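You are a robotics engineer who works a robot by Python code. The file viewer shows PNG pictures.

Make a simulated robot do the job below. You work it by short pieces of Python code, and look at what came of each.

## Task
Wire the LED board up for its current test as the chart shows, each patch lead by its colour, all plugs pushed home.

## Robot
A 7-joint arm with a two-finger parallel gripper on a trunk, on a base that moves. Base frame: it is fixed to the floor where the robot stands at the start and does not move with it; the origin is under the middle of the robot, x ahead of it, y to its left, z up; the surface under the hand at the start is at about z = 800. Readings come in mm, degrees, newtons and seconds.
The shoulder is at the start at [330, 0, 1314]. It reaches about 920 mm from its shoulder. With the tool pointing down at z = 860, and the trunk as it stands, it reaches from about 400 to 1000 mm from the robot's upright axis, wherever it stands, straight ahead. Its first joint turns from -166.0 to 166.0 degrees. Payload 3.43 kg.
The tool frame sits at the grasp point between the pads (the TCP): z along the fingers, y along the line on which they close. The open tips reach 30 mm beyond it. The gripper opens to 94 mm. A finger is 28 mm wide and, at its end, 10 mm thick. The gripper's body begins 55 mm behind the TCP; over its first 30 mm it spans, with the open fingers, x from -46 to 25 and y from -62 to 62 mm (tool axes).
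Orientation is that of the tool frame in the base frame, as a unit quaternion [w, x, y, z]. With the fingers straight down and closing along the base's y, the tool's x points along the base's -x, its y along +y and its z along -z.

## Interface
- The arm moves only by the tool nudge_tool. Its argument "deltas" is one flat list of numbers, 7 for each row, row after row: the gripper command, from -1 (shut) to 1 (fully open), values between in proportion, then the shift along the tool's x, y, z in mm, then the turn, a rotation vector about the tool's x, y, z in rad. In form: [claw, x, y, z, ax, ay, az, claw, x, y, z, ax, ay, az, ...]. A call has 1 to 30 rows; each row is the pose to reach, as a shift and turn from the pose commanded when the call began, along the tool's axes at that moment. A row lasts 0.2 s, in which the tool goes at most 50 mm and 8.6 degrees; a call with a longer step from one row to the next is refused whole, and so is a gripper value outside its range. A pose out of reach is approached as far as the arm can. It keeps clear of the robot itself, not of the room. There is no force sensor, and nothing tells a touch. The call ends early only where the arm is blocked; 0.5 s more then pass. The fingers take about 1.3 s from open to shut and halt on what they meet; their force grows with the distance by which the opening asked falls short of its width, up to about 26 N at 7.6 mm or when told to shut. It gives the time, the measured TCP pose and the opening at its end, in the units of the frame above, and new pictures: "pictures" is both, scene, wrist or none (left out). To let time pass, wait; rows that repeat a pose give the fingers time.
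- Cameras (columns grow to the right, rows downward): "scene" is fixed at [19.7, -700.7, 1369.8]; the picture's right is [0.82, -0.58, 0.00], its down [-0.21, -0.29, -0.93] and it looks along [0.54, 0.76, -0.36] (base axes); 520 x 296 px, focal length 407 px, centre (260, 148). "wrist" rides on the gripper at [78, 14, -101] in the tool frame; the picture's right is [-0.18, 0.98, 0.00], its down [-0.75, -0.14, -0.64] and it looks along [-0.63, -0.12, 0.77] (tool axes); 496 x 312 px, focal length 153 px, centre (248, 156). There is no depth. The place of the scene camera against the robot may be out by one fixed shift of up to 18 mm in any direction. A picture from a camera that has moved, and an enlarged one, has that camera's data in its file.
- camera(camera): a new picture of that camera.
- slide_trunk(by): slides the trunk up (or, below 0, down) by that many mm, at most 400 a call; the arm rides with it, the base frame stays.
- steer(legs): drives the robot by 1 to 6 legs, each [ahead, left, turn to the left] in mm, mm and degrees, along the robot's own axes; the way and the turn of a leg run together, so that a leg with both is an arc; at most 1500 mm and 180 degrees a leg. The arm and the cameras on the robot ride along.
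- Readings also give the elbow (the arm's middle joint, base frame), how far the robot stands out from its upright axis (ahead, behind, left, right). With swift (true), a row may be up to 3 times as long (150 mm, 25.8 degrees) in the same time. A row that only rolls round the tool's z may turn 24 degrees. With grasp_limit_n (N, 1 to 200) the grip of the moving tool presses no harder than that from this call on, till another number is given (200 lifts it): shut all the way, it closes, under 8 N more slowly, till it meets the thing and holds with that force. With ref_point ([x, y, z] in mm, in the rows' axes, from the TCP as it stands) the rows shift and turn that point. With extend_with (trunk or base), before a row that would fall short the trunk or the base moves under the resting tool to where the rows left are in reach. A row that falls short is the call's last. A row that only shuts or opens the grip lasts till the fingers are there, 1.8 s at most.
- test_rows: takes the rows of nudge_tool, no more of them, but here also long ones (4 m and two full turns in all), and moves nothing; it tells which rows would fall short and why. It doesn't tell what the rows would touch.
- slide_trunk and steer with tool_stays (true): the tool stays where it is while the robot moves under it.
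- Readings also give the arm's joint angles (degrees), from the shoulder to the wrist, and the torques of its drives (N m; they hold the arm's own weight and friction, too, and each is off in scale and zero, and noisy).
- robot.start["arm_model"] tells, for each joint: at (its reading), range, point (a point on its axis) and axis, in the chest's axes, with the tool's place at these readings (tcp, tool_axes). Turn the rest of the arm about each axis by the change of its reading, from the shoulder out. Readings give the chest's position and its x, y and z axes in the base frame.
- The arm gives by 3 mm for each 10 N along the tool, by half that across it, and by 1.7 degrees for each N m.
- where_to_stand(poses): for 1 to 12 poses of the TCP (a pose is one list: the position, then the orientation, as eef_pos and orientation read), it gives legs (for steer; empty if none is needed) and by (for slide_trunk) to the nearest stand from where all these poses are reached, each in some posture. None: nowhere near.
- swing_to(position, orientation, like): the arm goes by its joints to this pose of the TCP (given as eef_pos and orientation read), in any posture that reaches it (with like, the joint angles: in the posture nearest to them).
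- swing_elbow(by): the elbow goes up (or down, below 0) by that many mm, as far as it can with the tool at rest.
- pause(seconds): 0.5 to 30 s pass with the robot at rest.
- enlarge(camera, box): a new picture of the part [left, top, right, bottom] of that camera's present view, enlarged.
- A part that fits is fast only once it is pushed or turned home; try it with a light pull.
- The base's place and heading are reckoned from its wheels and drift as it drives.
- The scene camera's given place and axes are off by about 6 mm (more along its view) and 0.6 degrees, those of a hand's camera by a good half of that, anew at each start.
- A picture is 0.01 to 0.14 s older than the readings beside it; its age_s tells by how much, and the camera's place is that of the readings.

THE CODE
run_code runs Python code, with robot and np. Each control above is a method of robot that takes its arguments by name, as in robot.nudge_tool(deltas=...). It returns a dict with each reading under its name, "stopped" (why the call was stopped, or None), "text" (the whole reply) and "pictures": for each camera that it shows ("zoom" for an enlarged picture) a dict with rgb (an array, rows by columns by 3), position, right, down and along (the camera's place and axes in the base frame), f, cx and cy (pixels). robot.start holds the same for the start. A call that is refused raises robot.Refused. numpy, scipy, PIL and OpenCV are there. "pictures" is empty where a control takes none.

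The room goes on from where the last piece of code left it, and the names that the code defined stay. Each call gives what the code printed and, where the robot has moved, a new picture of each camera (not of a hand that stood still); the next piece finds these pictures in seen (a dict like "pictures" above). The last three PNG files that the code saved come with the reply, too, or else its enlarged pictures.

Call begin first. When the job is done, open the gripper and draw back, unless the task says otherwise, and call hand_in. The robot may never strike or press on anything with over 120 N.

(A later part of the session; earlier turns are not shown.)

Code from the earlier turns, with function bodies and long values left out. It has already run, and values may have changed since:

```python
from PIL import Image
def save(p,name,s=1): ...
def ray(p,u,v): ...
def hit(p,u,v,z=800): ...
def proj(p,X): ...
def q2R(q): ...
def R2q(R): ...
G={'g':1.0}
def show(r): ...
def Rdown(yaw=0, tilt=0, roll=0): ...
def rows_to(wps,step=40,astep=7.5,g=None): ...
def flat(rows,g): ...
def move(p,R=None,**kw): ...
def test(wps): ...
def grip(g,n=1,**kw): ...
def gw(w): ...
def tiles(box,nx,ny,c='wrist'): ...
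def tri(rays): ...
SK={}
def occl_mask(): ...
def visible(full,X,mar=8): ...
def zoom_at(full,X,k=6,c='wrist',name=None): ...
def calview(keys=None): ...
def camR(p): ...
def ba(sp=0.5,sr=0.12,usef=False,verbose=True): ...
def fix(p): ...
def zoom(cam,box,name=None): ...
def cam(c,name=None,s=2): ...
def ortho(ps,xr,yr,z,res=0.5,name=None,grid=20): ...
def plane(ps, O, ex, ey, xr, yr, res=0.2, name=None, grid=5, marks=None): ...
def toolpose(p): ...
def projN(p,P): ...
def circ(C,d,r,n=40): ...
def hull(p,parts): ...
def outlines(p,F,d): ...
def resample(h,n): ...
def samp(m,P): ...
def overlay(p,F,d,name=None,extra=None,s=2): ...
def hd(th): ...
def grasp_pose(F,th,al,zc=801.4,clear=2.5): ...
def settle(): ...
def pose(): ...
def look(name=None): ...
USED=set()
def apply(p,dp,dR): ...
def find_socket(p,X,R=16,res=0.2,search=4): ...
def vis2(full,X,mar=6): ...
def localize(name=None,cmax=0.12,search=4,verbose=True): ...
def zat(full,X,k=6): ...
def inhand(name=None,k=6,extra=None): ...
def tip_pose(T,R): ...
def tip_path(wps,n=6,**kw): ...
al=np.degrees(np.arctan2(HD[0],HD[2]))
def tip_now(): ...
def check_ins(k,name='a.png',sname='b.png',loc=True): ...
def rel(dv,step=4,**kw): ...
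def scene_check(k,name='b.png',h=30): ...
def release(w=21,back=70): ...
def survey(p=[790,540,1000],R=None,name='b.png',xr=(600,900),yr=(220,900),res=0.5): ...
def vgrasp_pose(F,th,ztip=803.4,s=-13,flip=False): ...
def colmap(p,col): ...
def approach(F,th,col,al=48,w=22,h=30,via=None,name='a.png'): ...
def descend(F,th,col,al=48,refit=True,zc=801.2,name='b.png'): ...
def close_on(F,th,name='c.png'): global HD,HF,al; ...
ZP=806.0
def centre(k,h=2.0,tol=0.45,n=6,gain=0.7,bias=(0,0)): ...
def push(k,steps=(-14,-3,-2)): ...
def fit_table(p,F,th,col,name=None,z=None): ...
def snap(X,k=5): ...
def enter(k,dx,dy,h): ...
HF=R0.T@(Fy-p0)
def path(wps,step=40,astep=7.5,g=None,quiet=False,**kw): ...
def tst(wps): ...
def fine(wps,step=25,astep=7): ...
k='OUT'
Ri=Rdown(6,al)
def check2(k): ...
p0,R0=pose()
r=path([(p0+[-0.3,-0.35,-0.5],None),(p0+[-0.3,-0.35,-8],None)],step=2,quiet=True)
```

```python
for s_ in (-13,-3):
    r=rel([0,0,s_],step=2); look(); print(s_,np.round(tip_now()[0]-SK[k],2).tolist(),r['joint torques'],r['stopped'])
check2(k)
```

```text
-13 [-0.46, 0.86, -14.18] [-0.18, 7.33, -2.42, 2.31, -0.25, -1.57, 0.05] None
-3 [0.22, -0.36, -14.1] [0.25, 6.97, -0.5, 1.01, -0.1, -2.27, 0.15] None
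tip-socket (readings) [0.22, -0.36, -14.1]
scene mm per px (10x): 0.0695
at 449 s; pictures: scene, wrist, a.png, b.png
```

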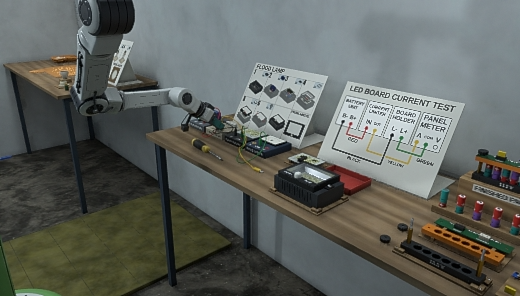

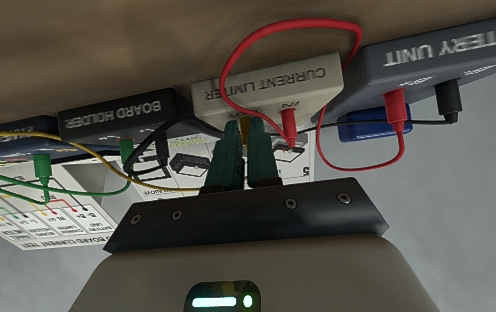

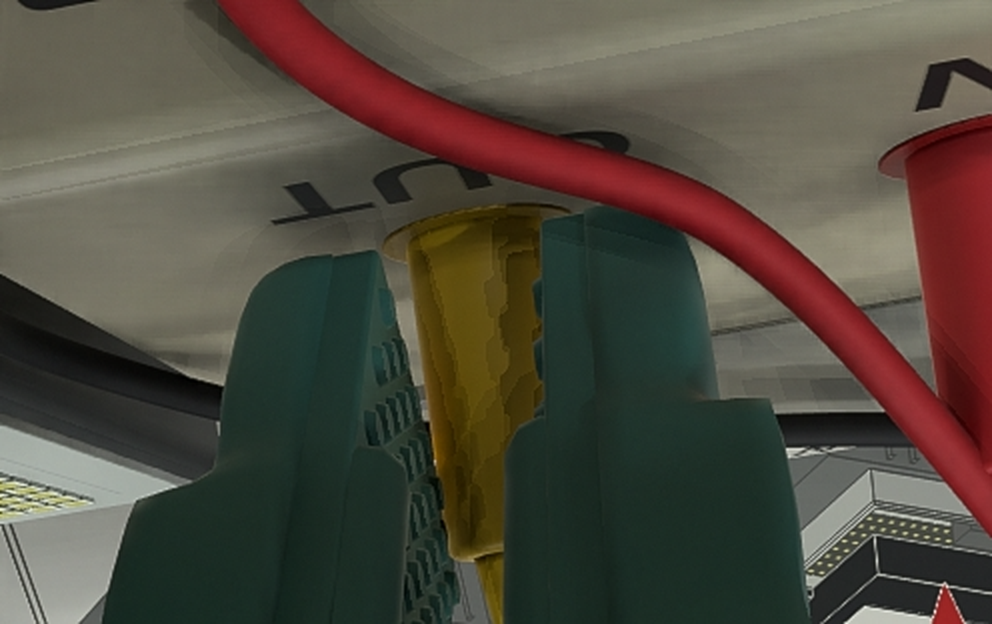

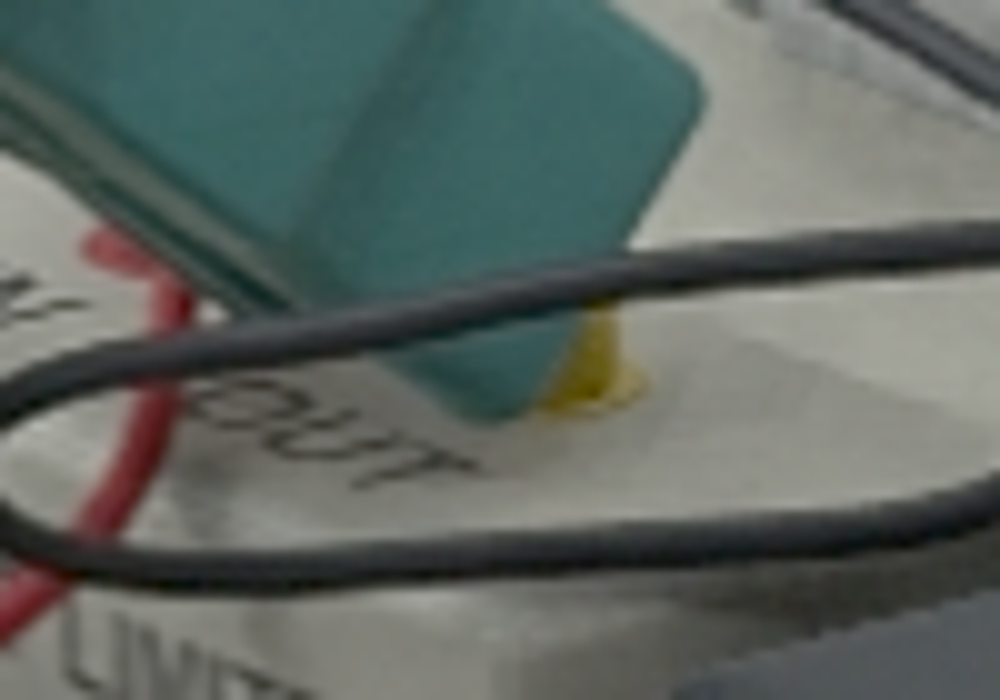

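```python
rel([0,0,6.5],step=2); release(); USED.add('OUT')
full=look(); z=zoom_at(full,SK[k]+[0,0,18],5,name='a.png')
p0,R0=pose(); move(p0-R0[:,2]*50+[0,0,70],None,step=15,quiet=True)
T=survey([860,510,1060],Rdown(15,-10),xr=(660,920),yr=(260,780),res=0.42)
zoom_at(cam('scene'),[800,520,850],4,'scene','c.png');
```

```text
width 20.8 None
t 456.1 pos [862.0, 510.7, 1061.3] q [-0.085, -0.128, 0.988, -0.01] w 94.2 stop None
   J [-48.3, 75.8, 78.5, 70.9, -78.5, -104.1, -36.1] elb [596.8, 659.3, 1233.1] base [0.8, 412.0, 0.3] chest [331.3, 413.6, 1318.3]
at 456 s; pictures: scene, wrist, a.png, b.png, c.png
```

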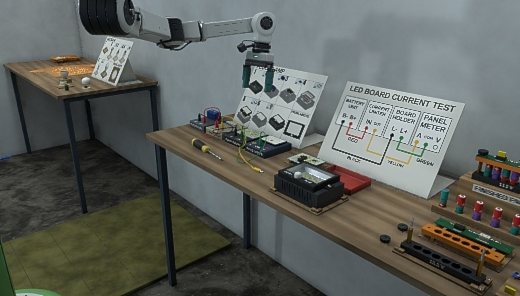

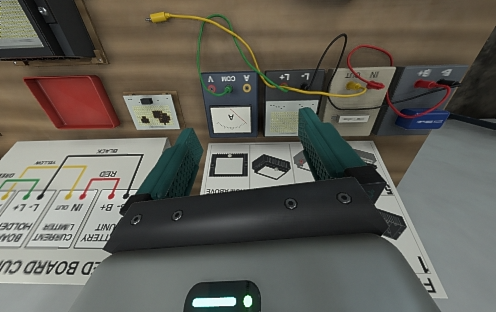

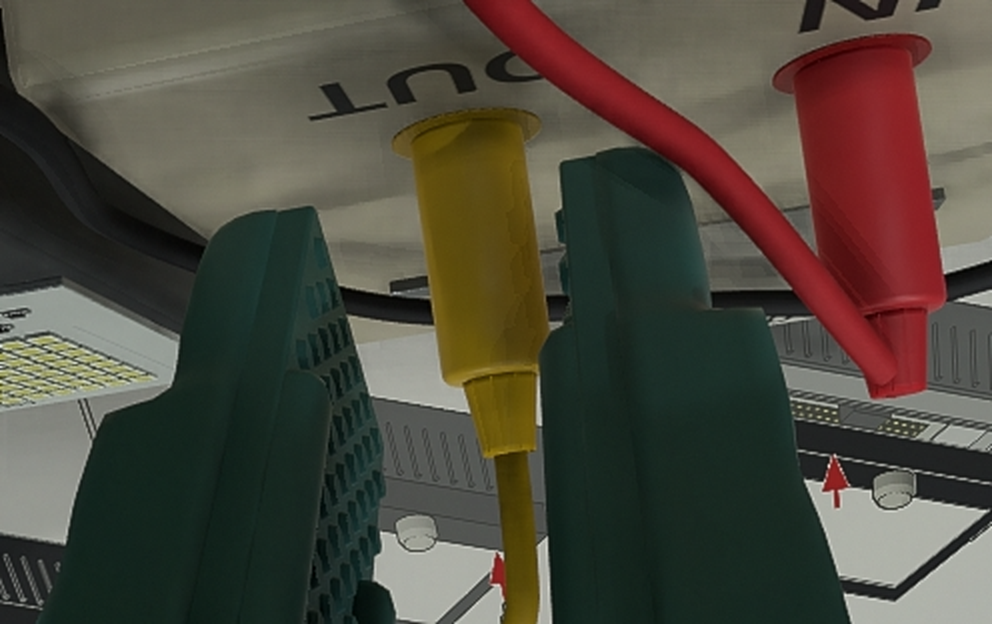

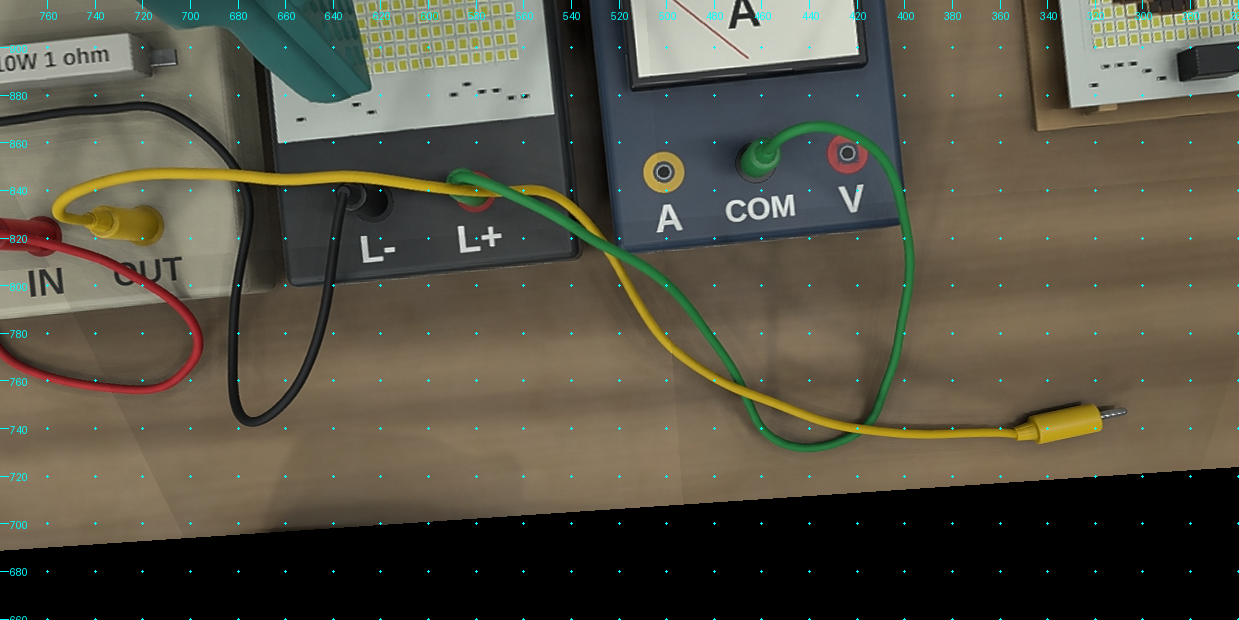

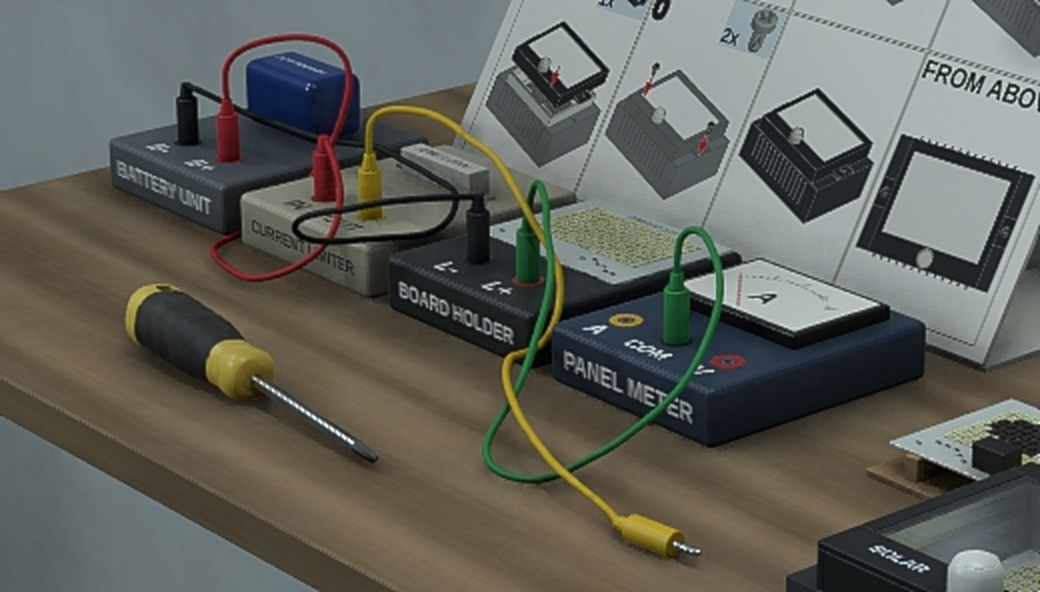

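```python
Fy,thy=approach(np.array([744.5,319,ZP]),-78,'yellow',w=26,via=[([780,420,1020],Rdown(60,-20))])
Fy,thy=descend(Fy,thy,'yellow',zc=801.0)
zoom_at(cam('scene'),[760,400,840],5,'scene','c.png');
```

```text
t 459.7 pos [737.0, 346.5, 864.0] q [0.225, 0.728, -0.585, 0.28] w 25.7 stop None
   J [-80.9, 30.8, 93.7, 94.2, -69.4, -73.9, -111.6] elb [396.7, 593.1, 999.0] base [0.8, 412.0, 0.3] chest [331.1, 413.7, 1318.7]
loc [] [-0.44 -1.15  0.39  0.    0.    0.  ] cost 0.0 TCP [737.44 347.65 863.61]
plug F [743.57, 321.27, 806.0] heading -78.0 score 0.49
loc [] [-0.28 -0.24  0.26  0.    0.    0.  ] cost 0.0 TCP [735.68 355.14 836.84]
plug F [743.06, 321.48, 806.0] heading -77.9 score 0.50
loc [] [ 0.53 -0.15  1.    0.    0.    0.  ] cost 0.0 TCP [737.17 354.75 832.4 ]
left to go [-0.99, -1.02, 0.26] corner [739.1 345.3 800.7]
at 461 s; pictures: scene, wrist, a.png, b.png, c.png
```

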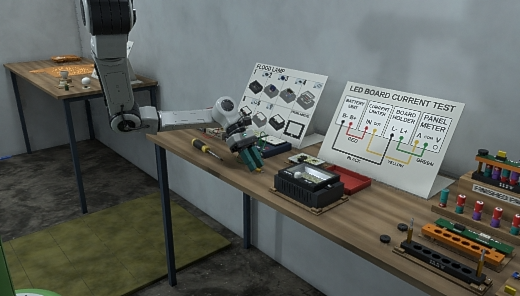

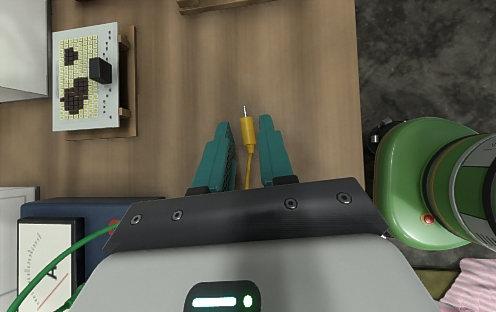

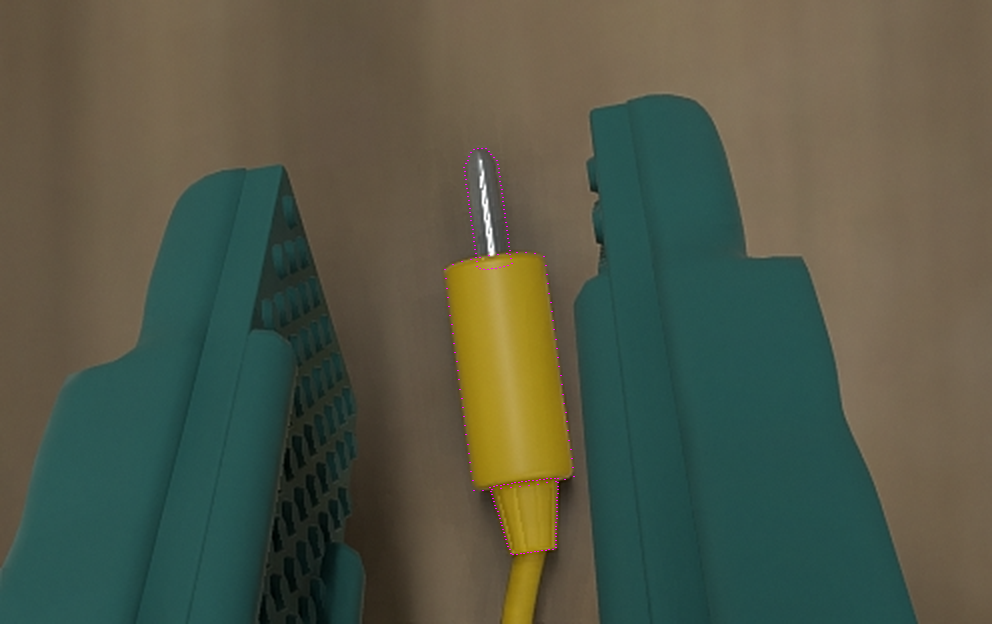

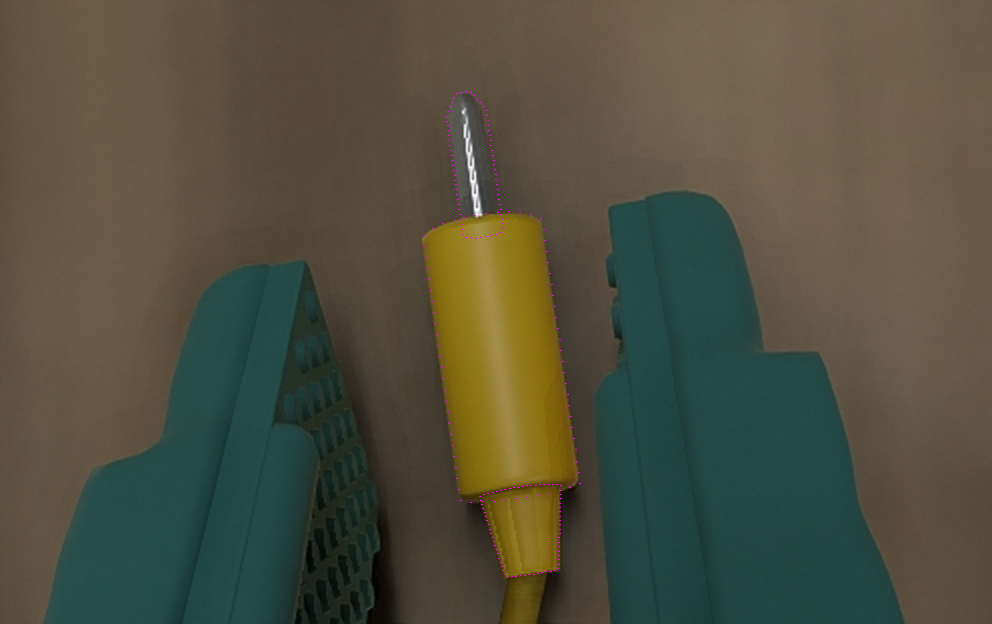

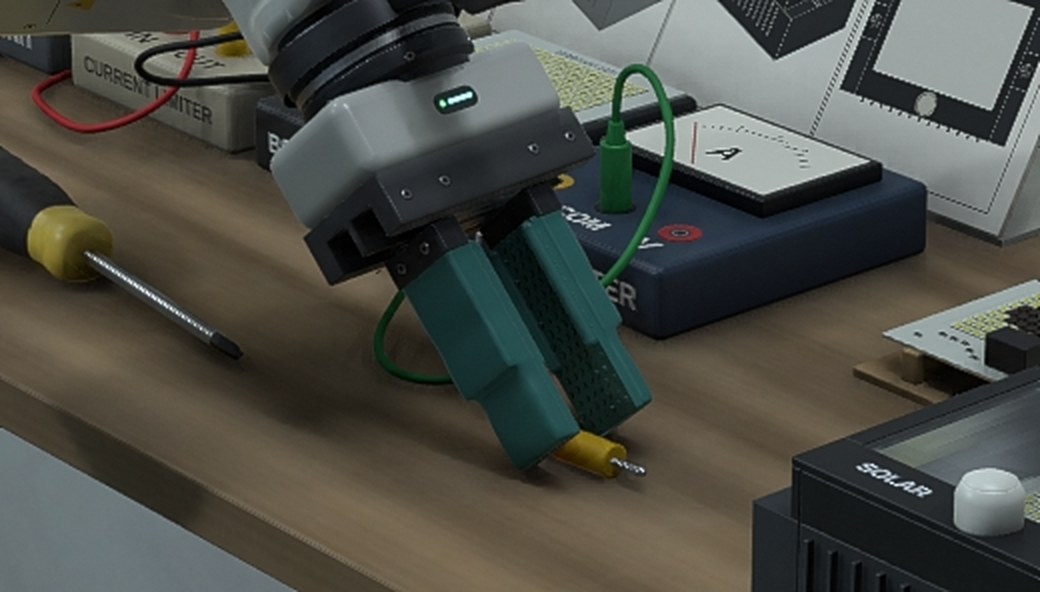

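```python
rel([-0.7,-0.6,0]); full=localize(); z=zat(full,Fy-8*hd(thy),5); Fy,thy=fit_table(z,Fy,thy,'yellow')
close_on(Fy,thy,'a.png')
p0,R0=pose()
r=path([(p0+[-5,15,60],None)],step=12,quiet=True)
k='A'; Ri=Rdown(6,al)
r=tip_path([([720,380,900],Rdown(70,-25)),([710,430,925],Rdown(30,10)),([730,480,925],Ri)],step=15,astep=6)
zoom_at(cam('scene'),[780,520,870],4,'scene','b.png');
if not r['stopped']:
    r=tip_path([([800,497,910],Ri),(SK[k]+[8,1,55],Ri)],step=12,astep=6)
    zoom_at(cam('scene'),[790,530,870],4,'scene','c.png');
```

```text
loc [] [ 0.57 -0.11  0.95  0.    0.    0.  ] cost 0.0 TCP [737.13 354.71 832.45]
plug F [743.15, 321.67, 806.0] heading -77.8 score 0.48
width 10.7 None
loc [] [-0.36 -0.65  0.05  0.    0.    0.  ] cost 0.0 TCP [737.46 354.05 834.15]
HF [5.54, 0.99, 42.92] [0.743, -0.007, 0.67]
t 471.4 pos [703.0, 477.0, 969.0] q [0.405, -0.047, 0.913, 0.023] w 10.7 stop None
   J [-80.6, 74.4, 117.2, 139.7, -12.1, -72.5, -79.8] elb [424.7, 755.3, 1201.4] base [0.8, 412.0, 0.3] chest [330.8, 413.9, 1316.0]
t 474.8 pos [824.1, 500.6, 932.1] q [0.409, -0.049, 0.911, 0.022] w 10.7 stop None
   J [-69.8, 73.4, 111.8, 115.1, -17.6, -58.0, -76.1] elb [485.0, 730.5, 1199.3] base [0.8, 412.0, 0.3] chest [330.5, 414.2, 1316.9]
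at 475 s; pictures: scene, wrist, a.png, b.png, c.png
```

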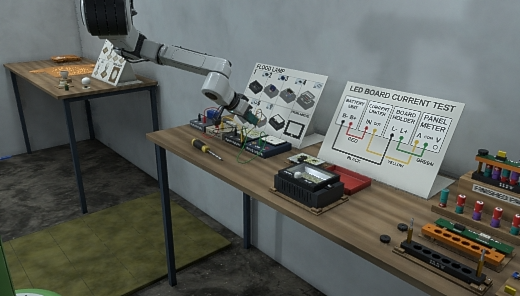

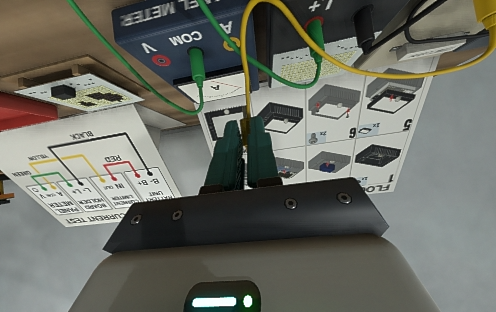

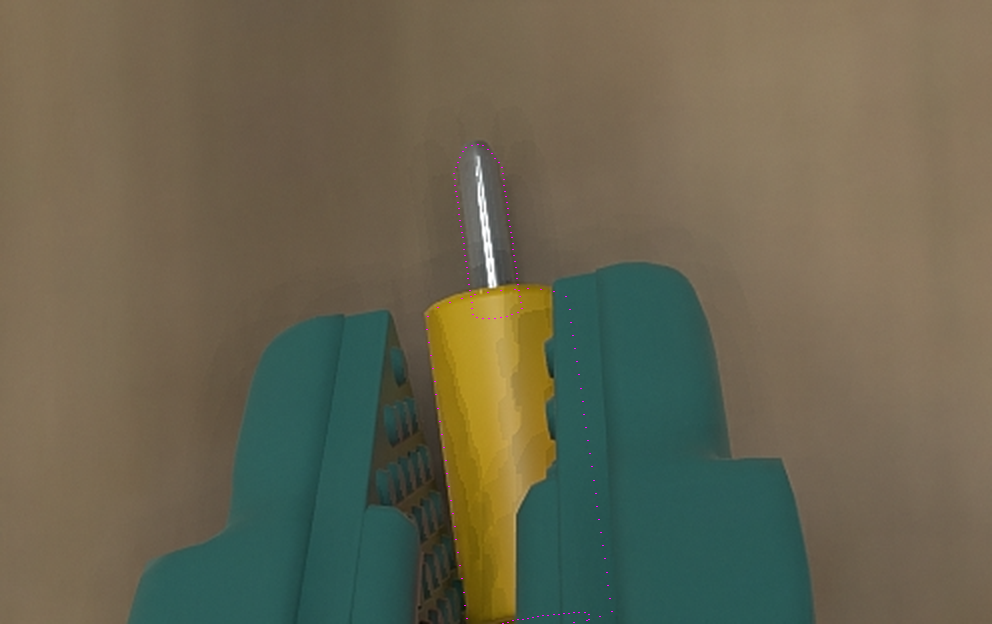

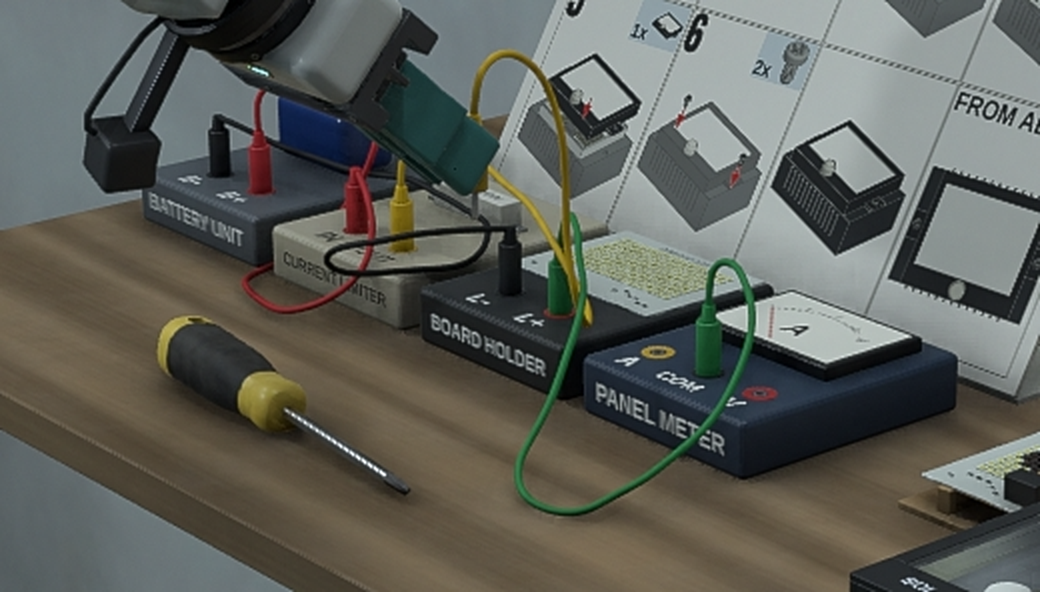

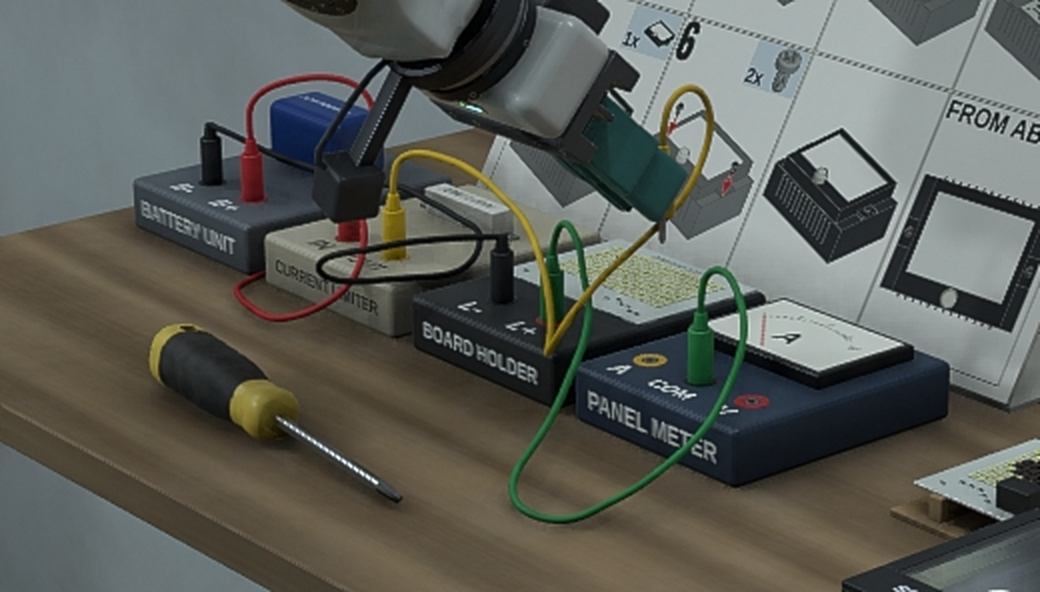

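```python
print(pose(), tip_now(), SK['A'], HF, al, G)
```

```text
(array([824.1, 500.6, 932.1]), array([[-0.7, -0.1,  0.7],
       [-0.1,  1. ,  0.1],
       [-0.7,  0. , -0.7]])) (array([852.4, 503.8, 885.7]), array([ 0.,  0., -1.])) [843.6 502.4 830.2] [ 5.5  0.1 42.9] 47.94711547342208 {'g': -1}
at 475 s; pictures: none, as the robot has not moved
```

```python
full=look()
Image.fromarray(np.asarray(full['rgb']).astype('uint8')).resize((1488,936),Image.BICUBIC).save('a.png')
zoom_at(cam('scene'),SK['A']+[-10,10,50],4,'scene','c.png')
zoom_at(full,SK['A']+[0,0,20],3,name='b.png')
print(USED)
```

```text
{'B+', 'OUT', 'L+', 'COM', 'L-', 'B-', 'IN'}
at 475 s; pictures: a.png, c.png, b.png
```

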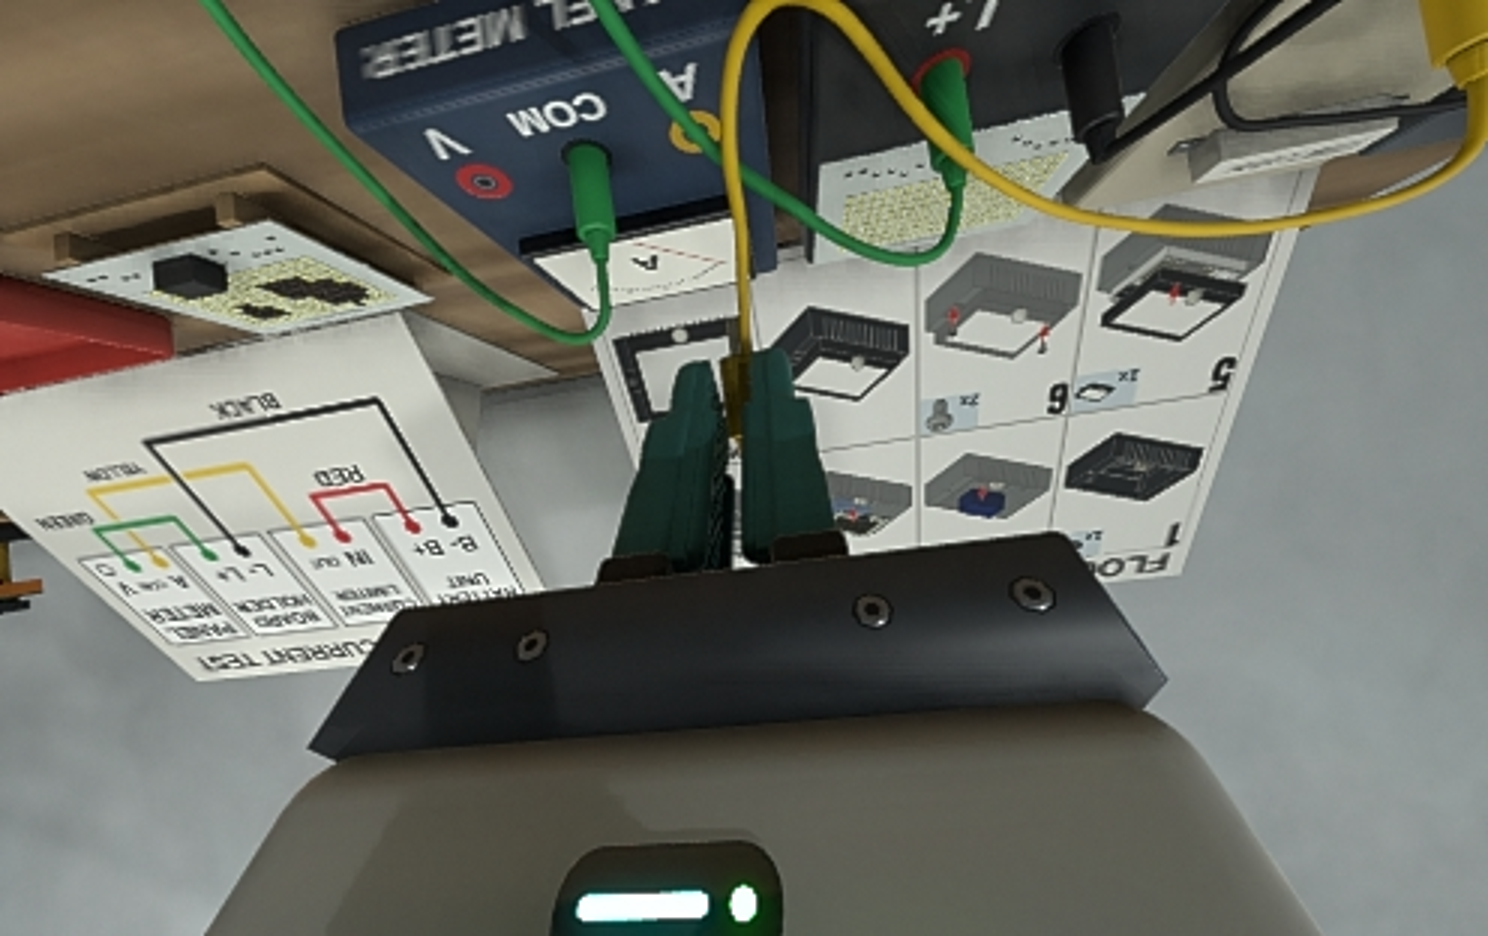

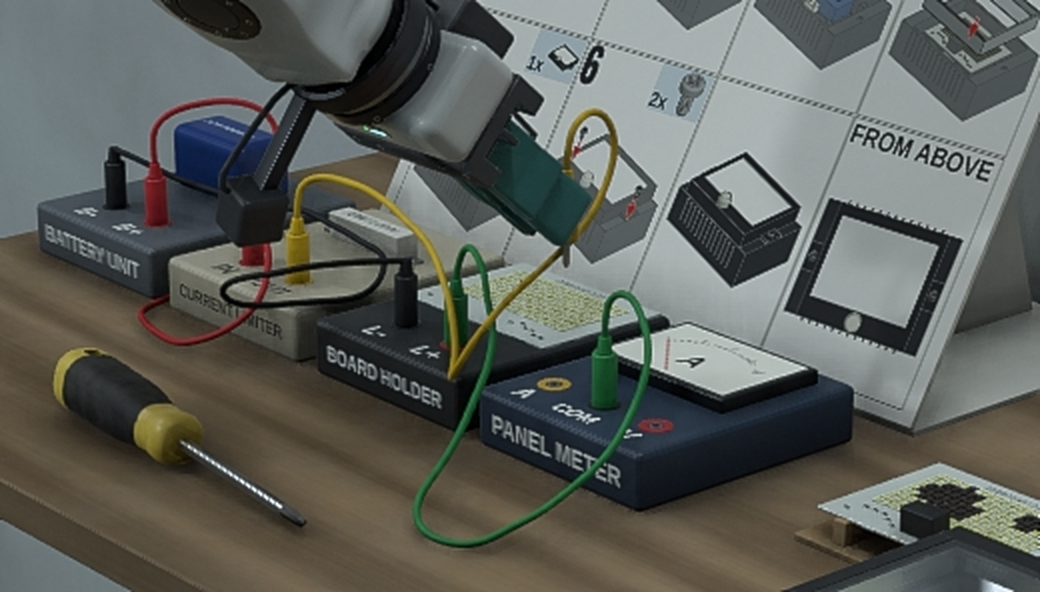

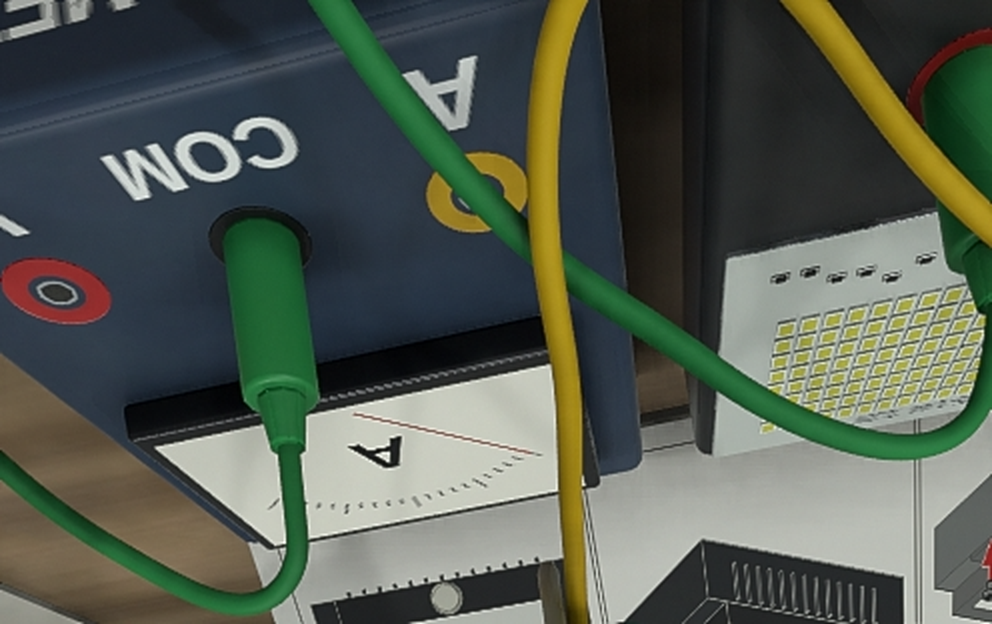

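```python
T,d=tip_now()
zoom_at(cam('scene'),T+[0,0,30],6,'scene','c.png')
im=Image.open('c.png'); print(im.size)
zoom_at(look(),T+[0,0,15],6,name='a.png')
```

```text
(1040, 592)
at 475 s; pictures: c.png, a.png
```

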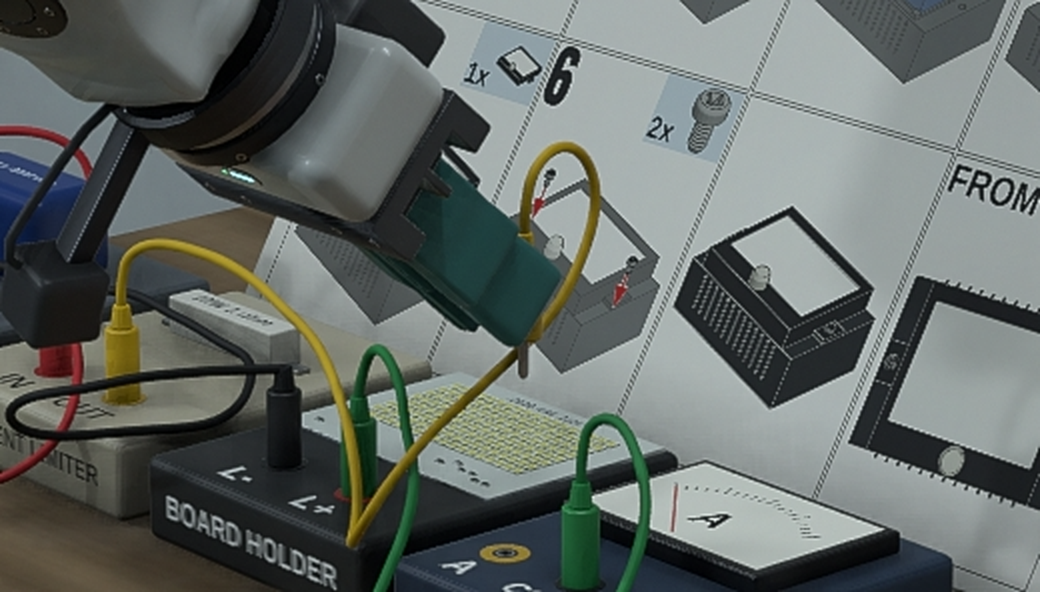

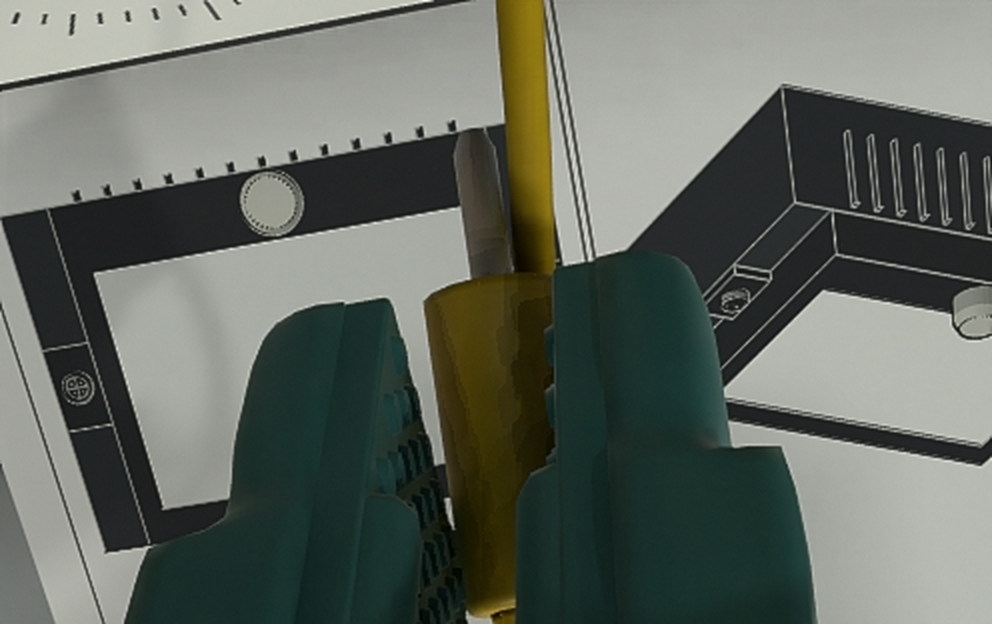

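```python
r=tip_path([(SK['A']+[8,1,90],Ri),(SK['A']+[15,-60,100],Ri)],step=8)
print(r['stopped'],r['joint torques'])
T,d=tip_now()
zoom_at(cam('scene'),T+[-10,40,-10],4,'scene','c.png')
full=look()
Image.fromarray(np.asarray(full['rgb']).astype('uint8')).resize((1488,936),Image.BICUBIC).save('a.png')
```

```text
t 477.8 pos [827.7, 437.2, 976.5] q [0.406, -0.047, 0.913, 0.017] w 10.7 stop None
   J [-62.1, 74.3, 105.7, 119.9, -21.9, -69.0, -78.1] elb [527.9, 710.5, 1203.0] base [0.8, 412.0, 0.3] chest [330.6, 413.3, 1315.6]
None [-0.7, 11.73, -10.76, 2.88, -0.06, 0.06, 0.18]
at 478 s; pictures: scene, wrist, c.png, a.png
```

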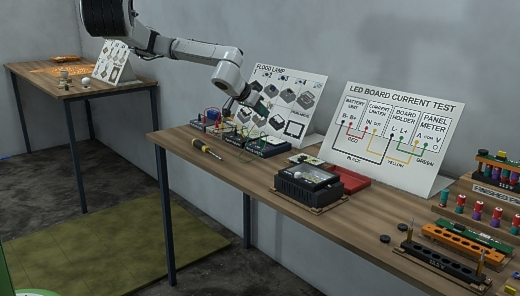

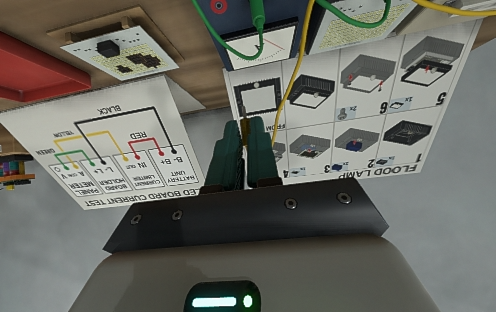

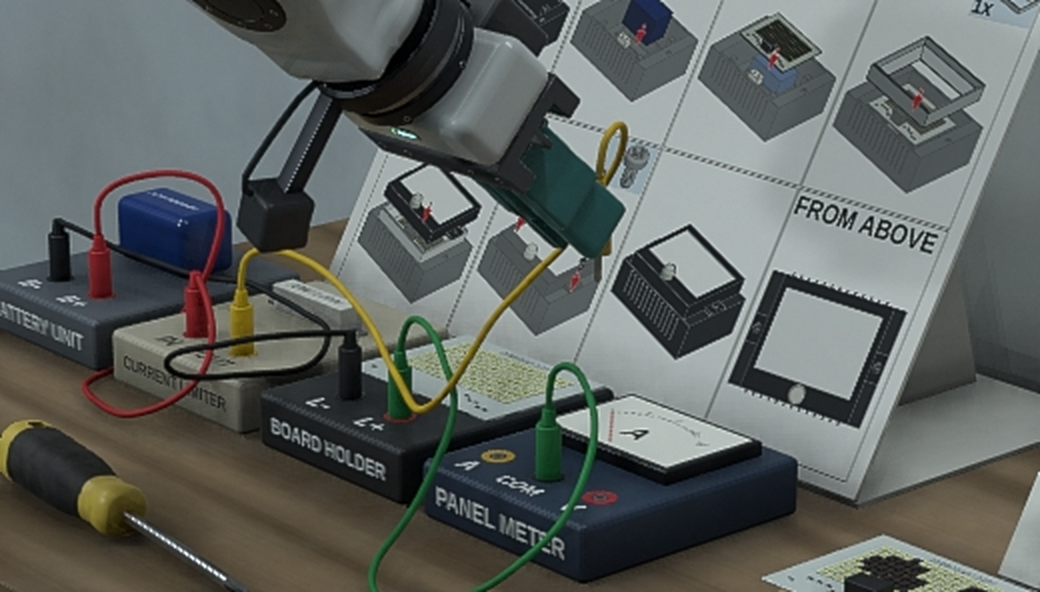

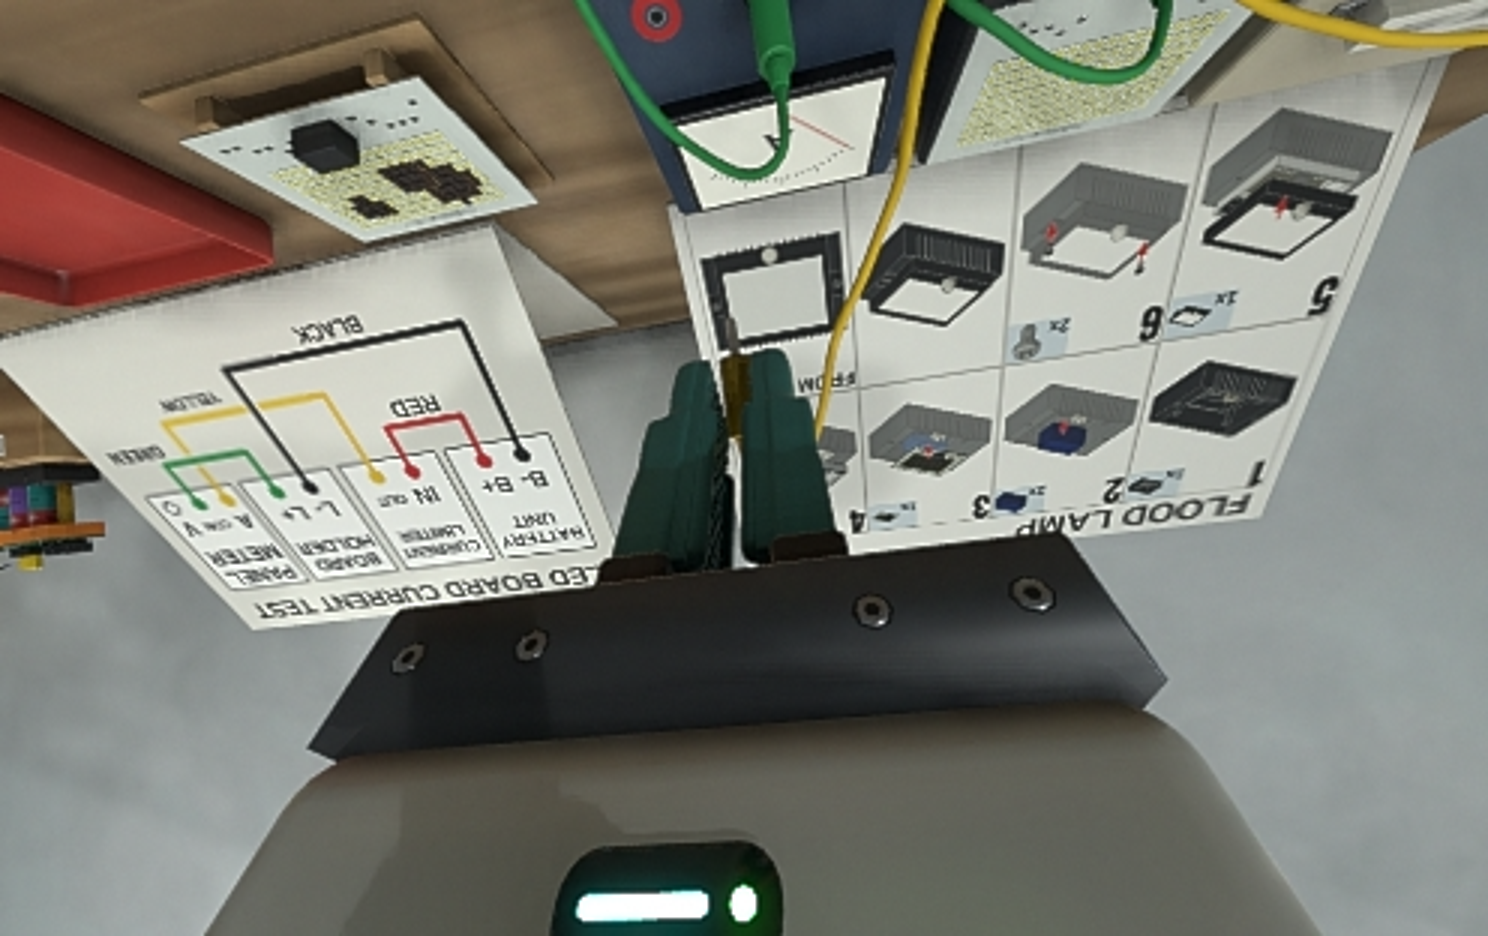

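```python
Ri=Rdown(24,al)
r=tip_path([(SK['A']+[15,-55,100],Ri),(SK['A']+[12,-5,85],Ri),(SK['A']+[12,0,45],Ri)],step=8)
print(r['stopped'],r['joint torques'])
T,d=tip_now(); print(T-SK['A'],d)
zoom_at(cam('scene'),T+[-10,20,10],6,'scene','c.png')
full=look()
zoom_at(full,SK['A']+[0,0,25],3,name='a.png')
```

```text
t 481.6 pos [830.9, 490.5, 922.5] q [0.397, -0.19, 0.894, 0.086] w 10.7 stop None
   J [-62.7, 66.7, 107.6, 112.5, -13.5, -78.0, -87.0] elb [518.0, 696.0, 1162.1] base [0.8, 412.0, 0.3] chest [331.8, 413.7, 1316.7]
None [-0.4, 10.74, -10.05, 3.86, -0.04, -0.03, 0.17]
[12.9 -0.3 45.7] [-0.  0. -1.]
at 482 s; pictures: scene, wrist, c.png, a.png
```

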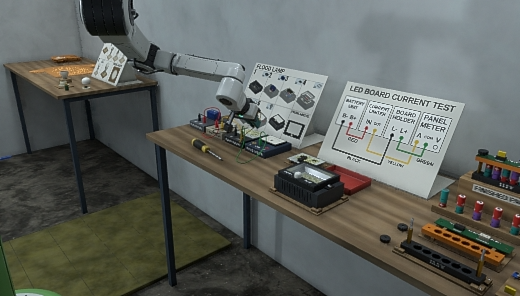

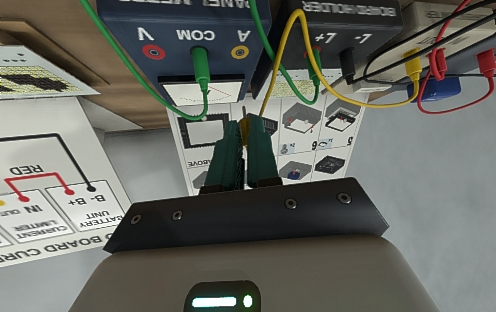

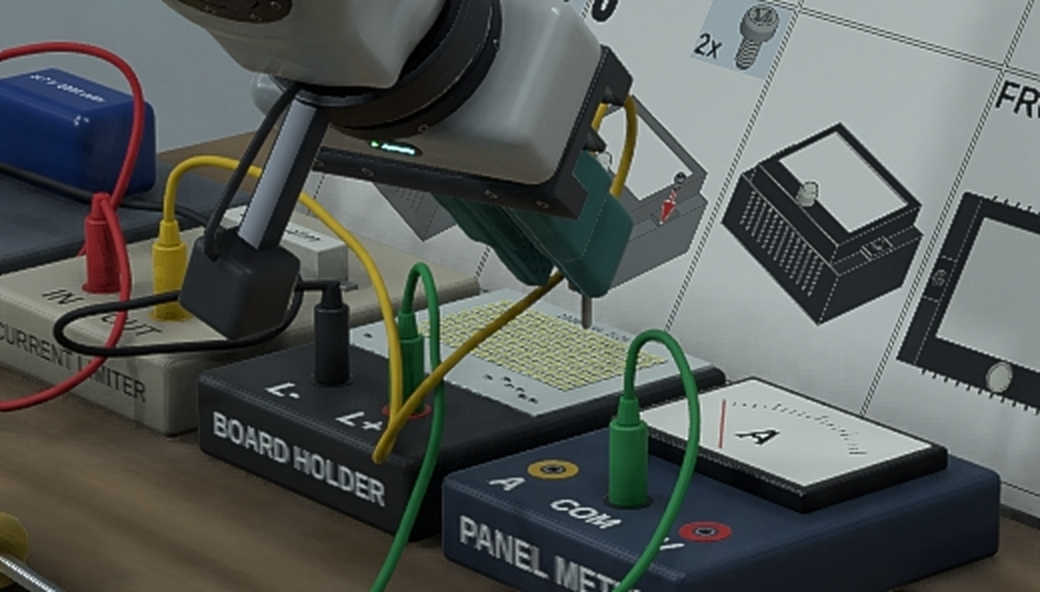

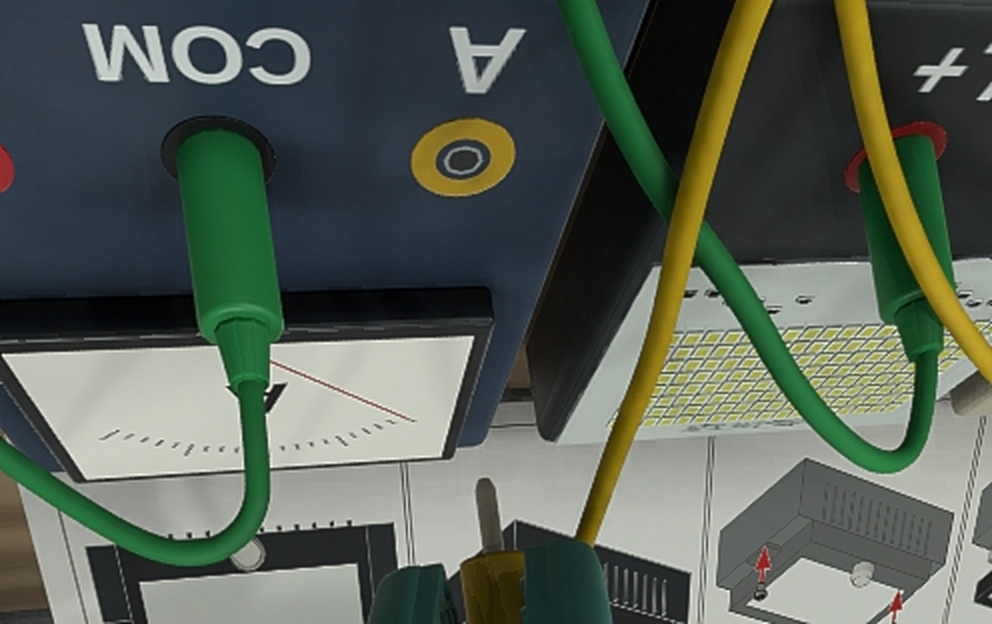

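```python
localize(search=6,cmax=0.2)
r=tip_path([(SK['A']+[6,0,25],Ri),(SK['A']+[0.5,0,12],Ri)],step=5)
print(r['stopped'],r['joint torques'])
check_ins('A',sname=None)
T,d=tip_now()
zoom_at(cam('scene'),T+[-10,20,30],6,'scene','c.png')
zoom_at(look(),SK['A']+[0,0,25],3,name='b.png')
```

```text
loc [('A', np.float64(0.03)), ('V', np.float64(0.02))] [-1.51  0.68 -0.31  0.01  0.05  0.06] cost 1.0 TCP [831.29 491.12 921.88]
t 483.6 pos [818.2, 490.0, 889.9] q [0.399, -0.191, 0.893, 0.082] w 10.7 stop None
   J [-63.9, 64.0, 111.6, 111.3, -8.9, -75.9, -89.3] elb [506.5, 688.7, 1142.9] base [0.8, 412.0, 0.3] chest [330.8, 413.7, 1319.0]
None [-0.75, 10.76, -9.32, 3.78, 0.14, -0.03, 0.08]
loc [('A', np.float64(0.06)), ('V', np.float64(0.04))] [ 0.9   0.07 -0.87 -0.    0.03  0.03] cost 0.9 TCP [818.12 490.76 889.29]
tip-socket [0.4, -0.13, 12.57] dir [0.004, -0.002, -1.0]
at 484 s; pictures: scene, wrist, a.png, c.png, b.png
```

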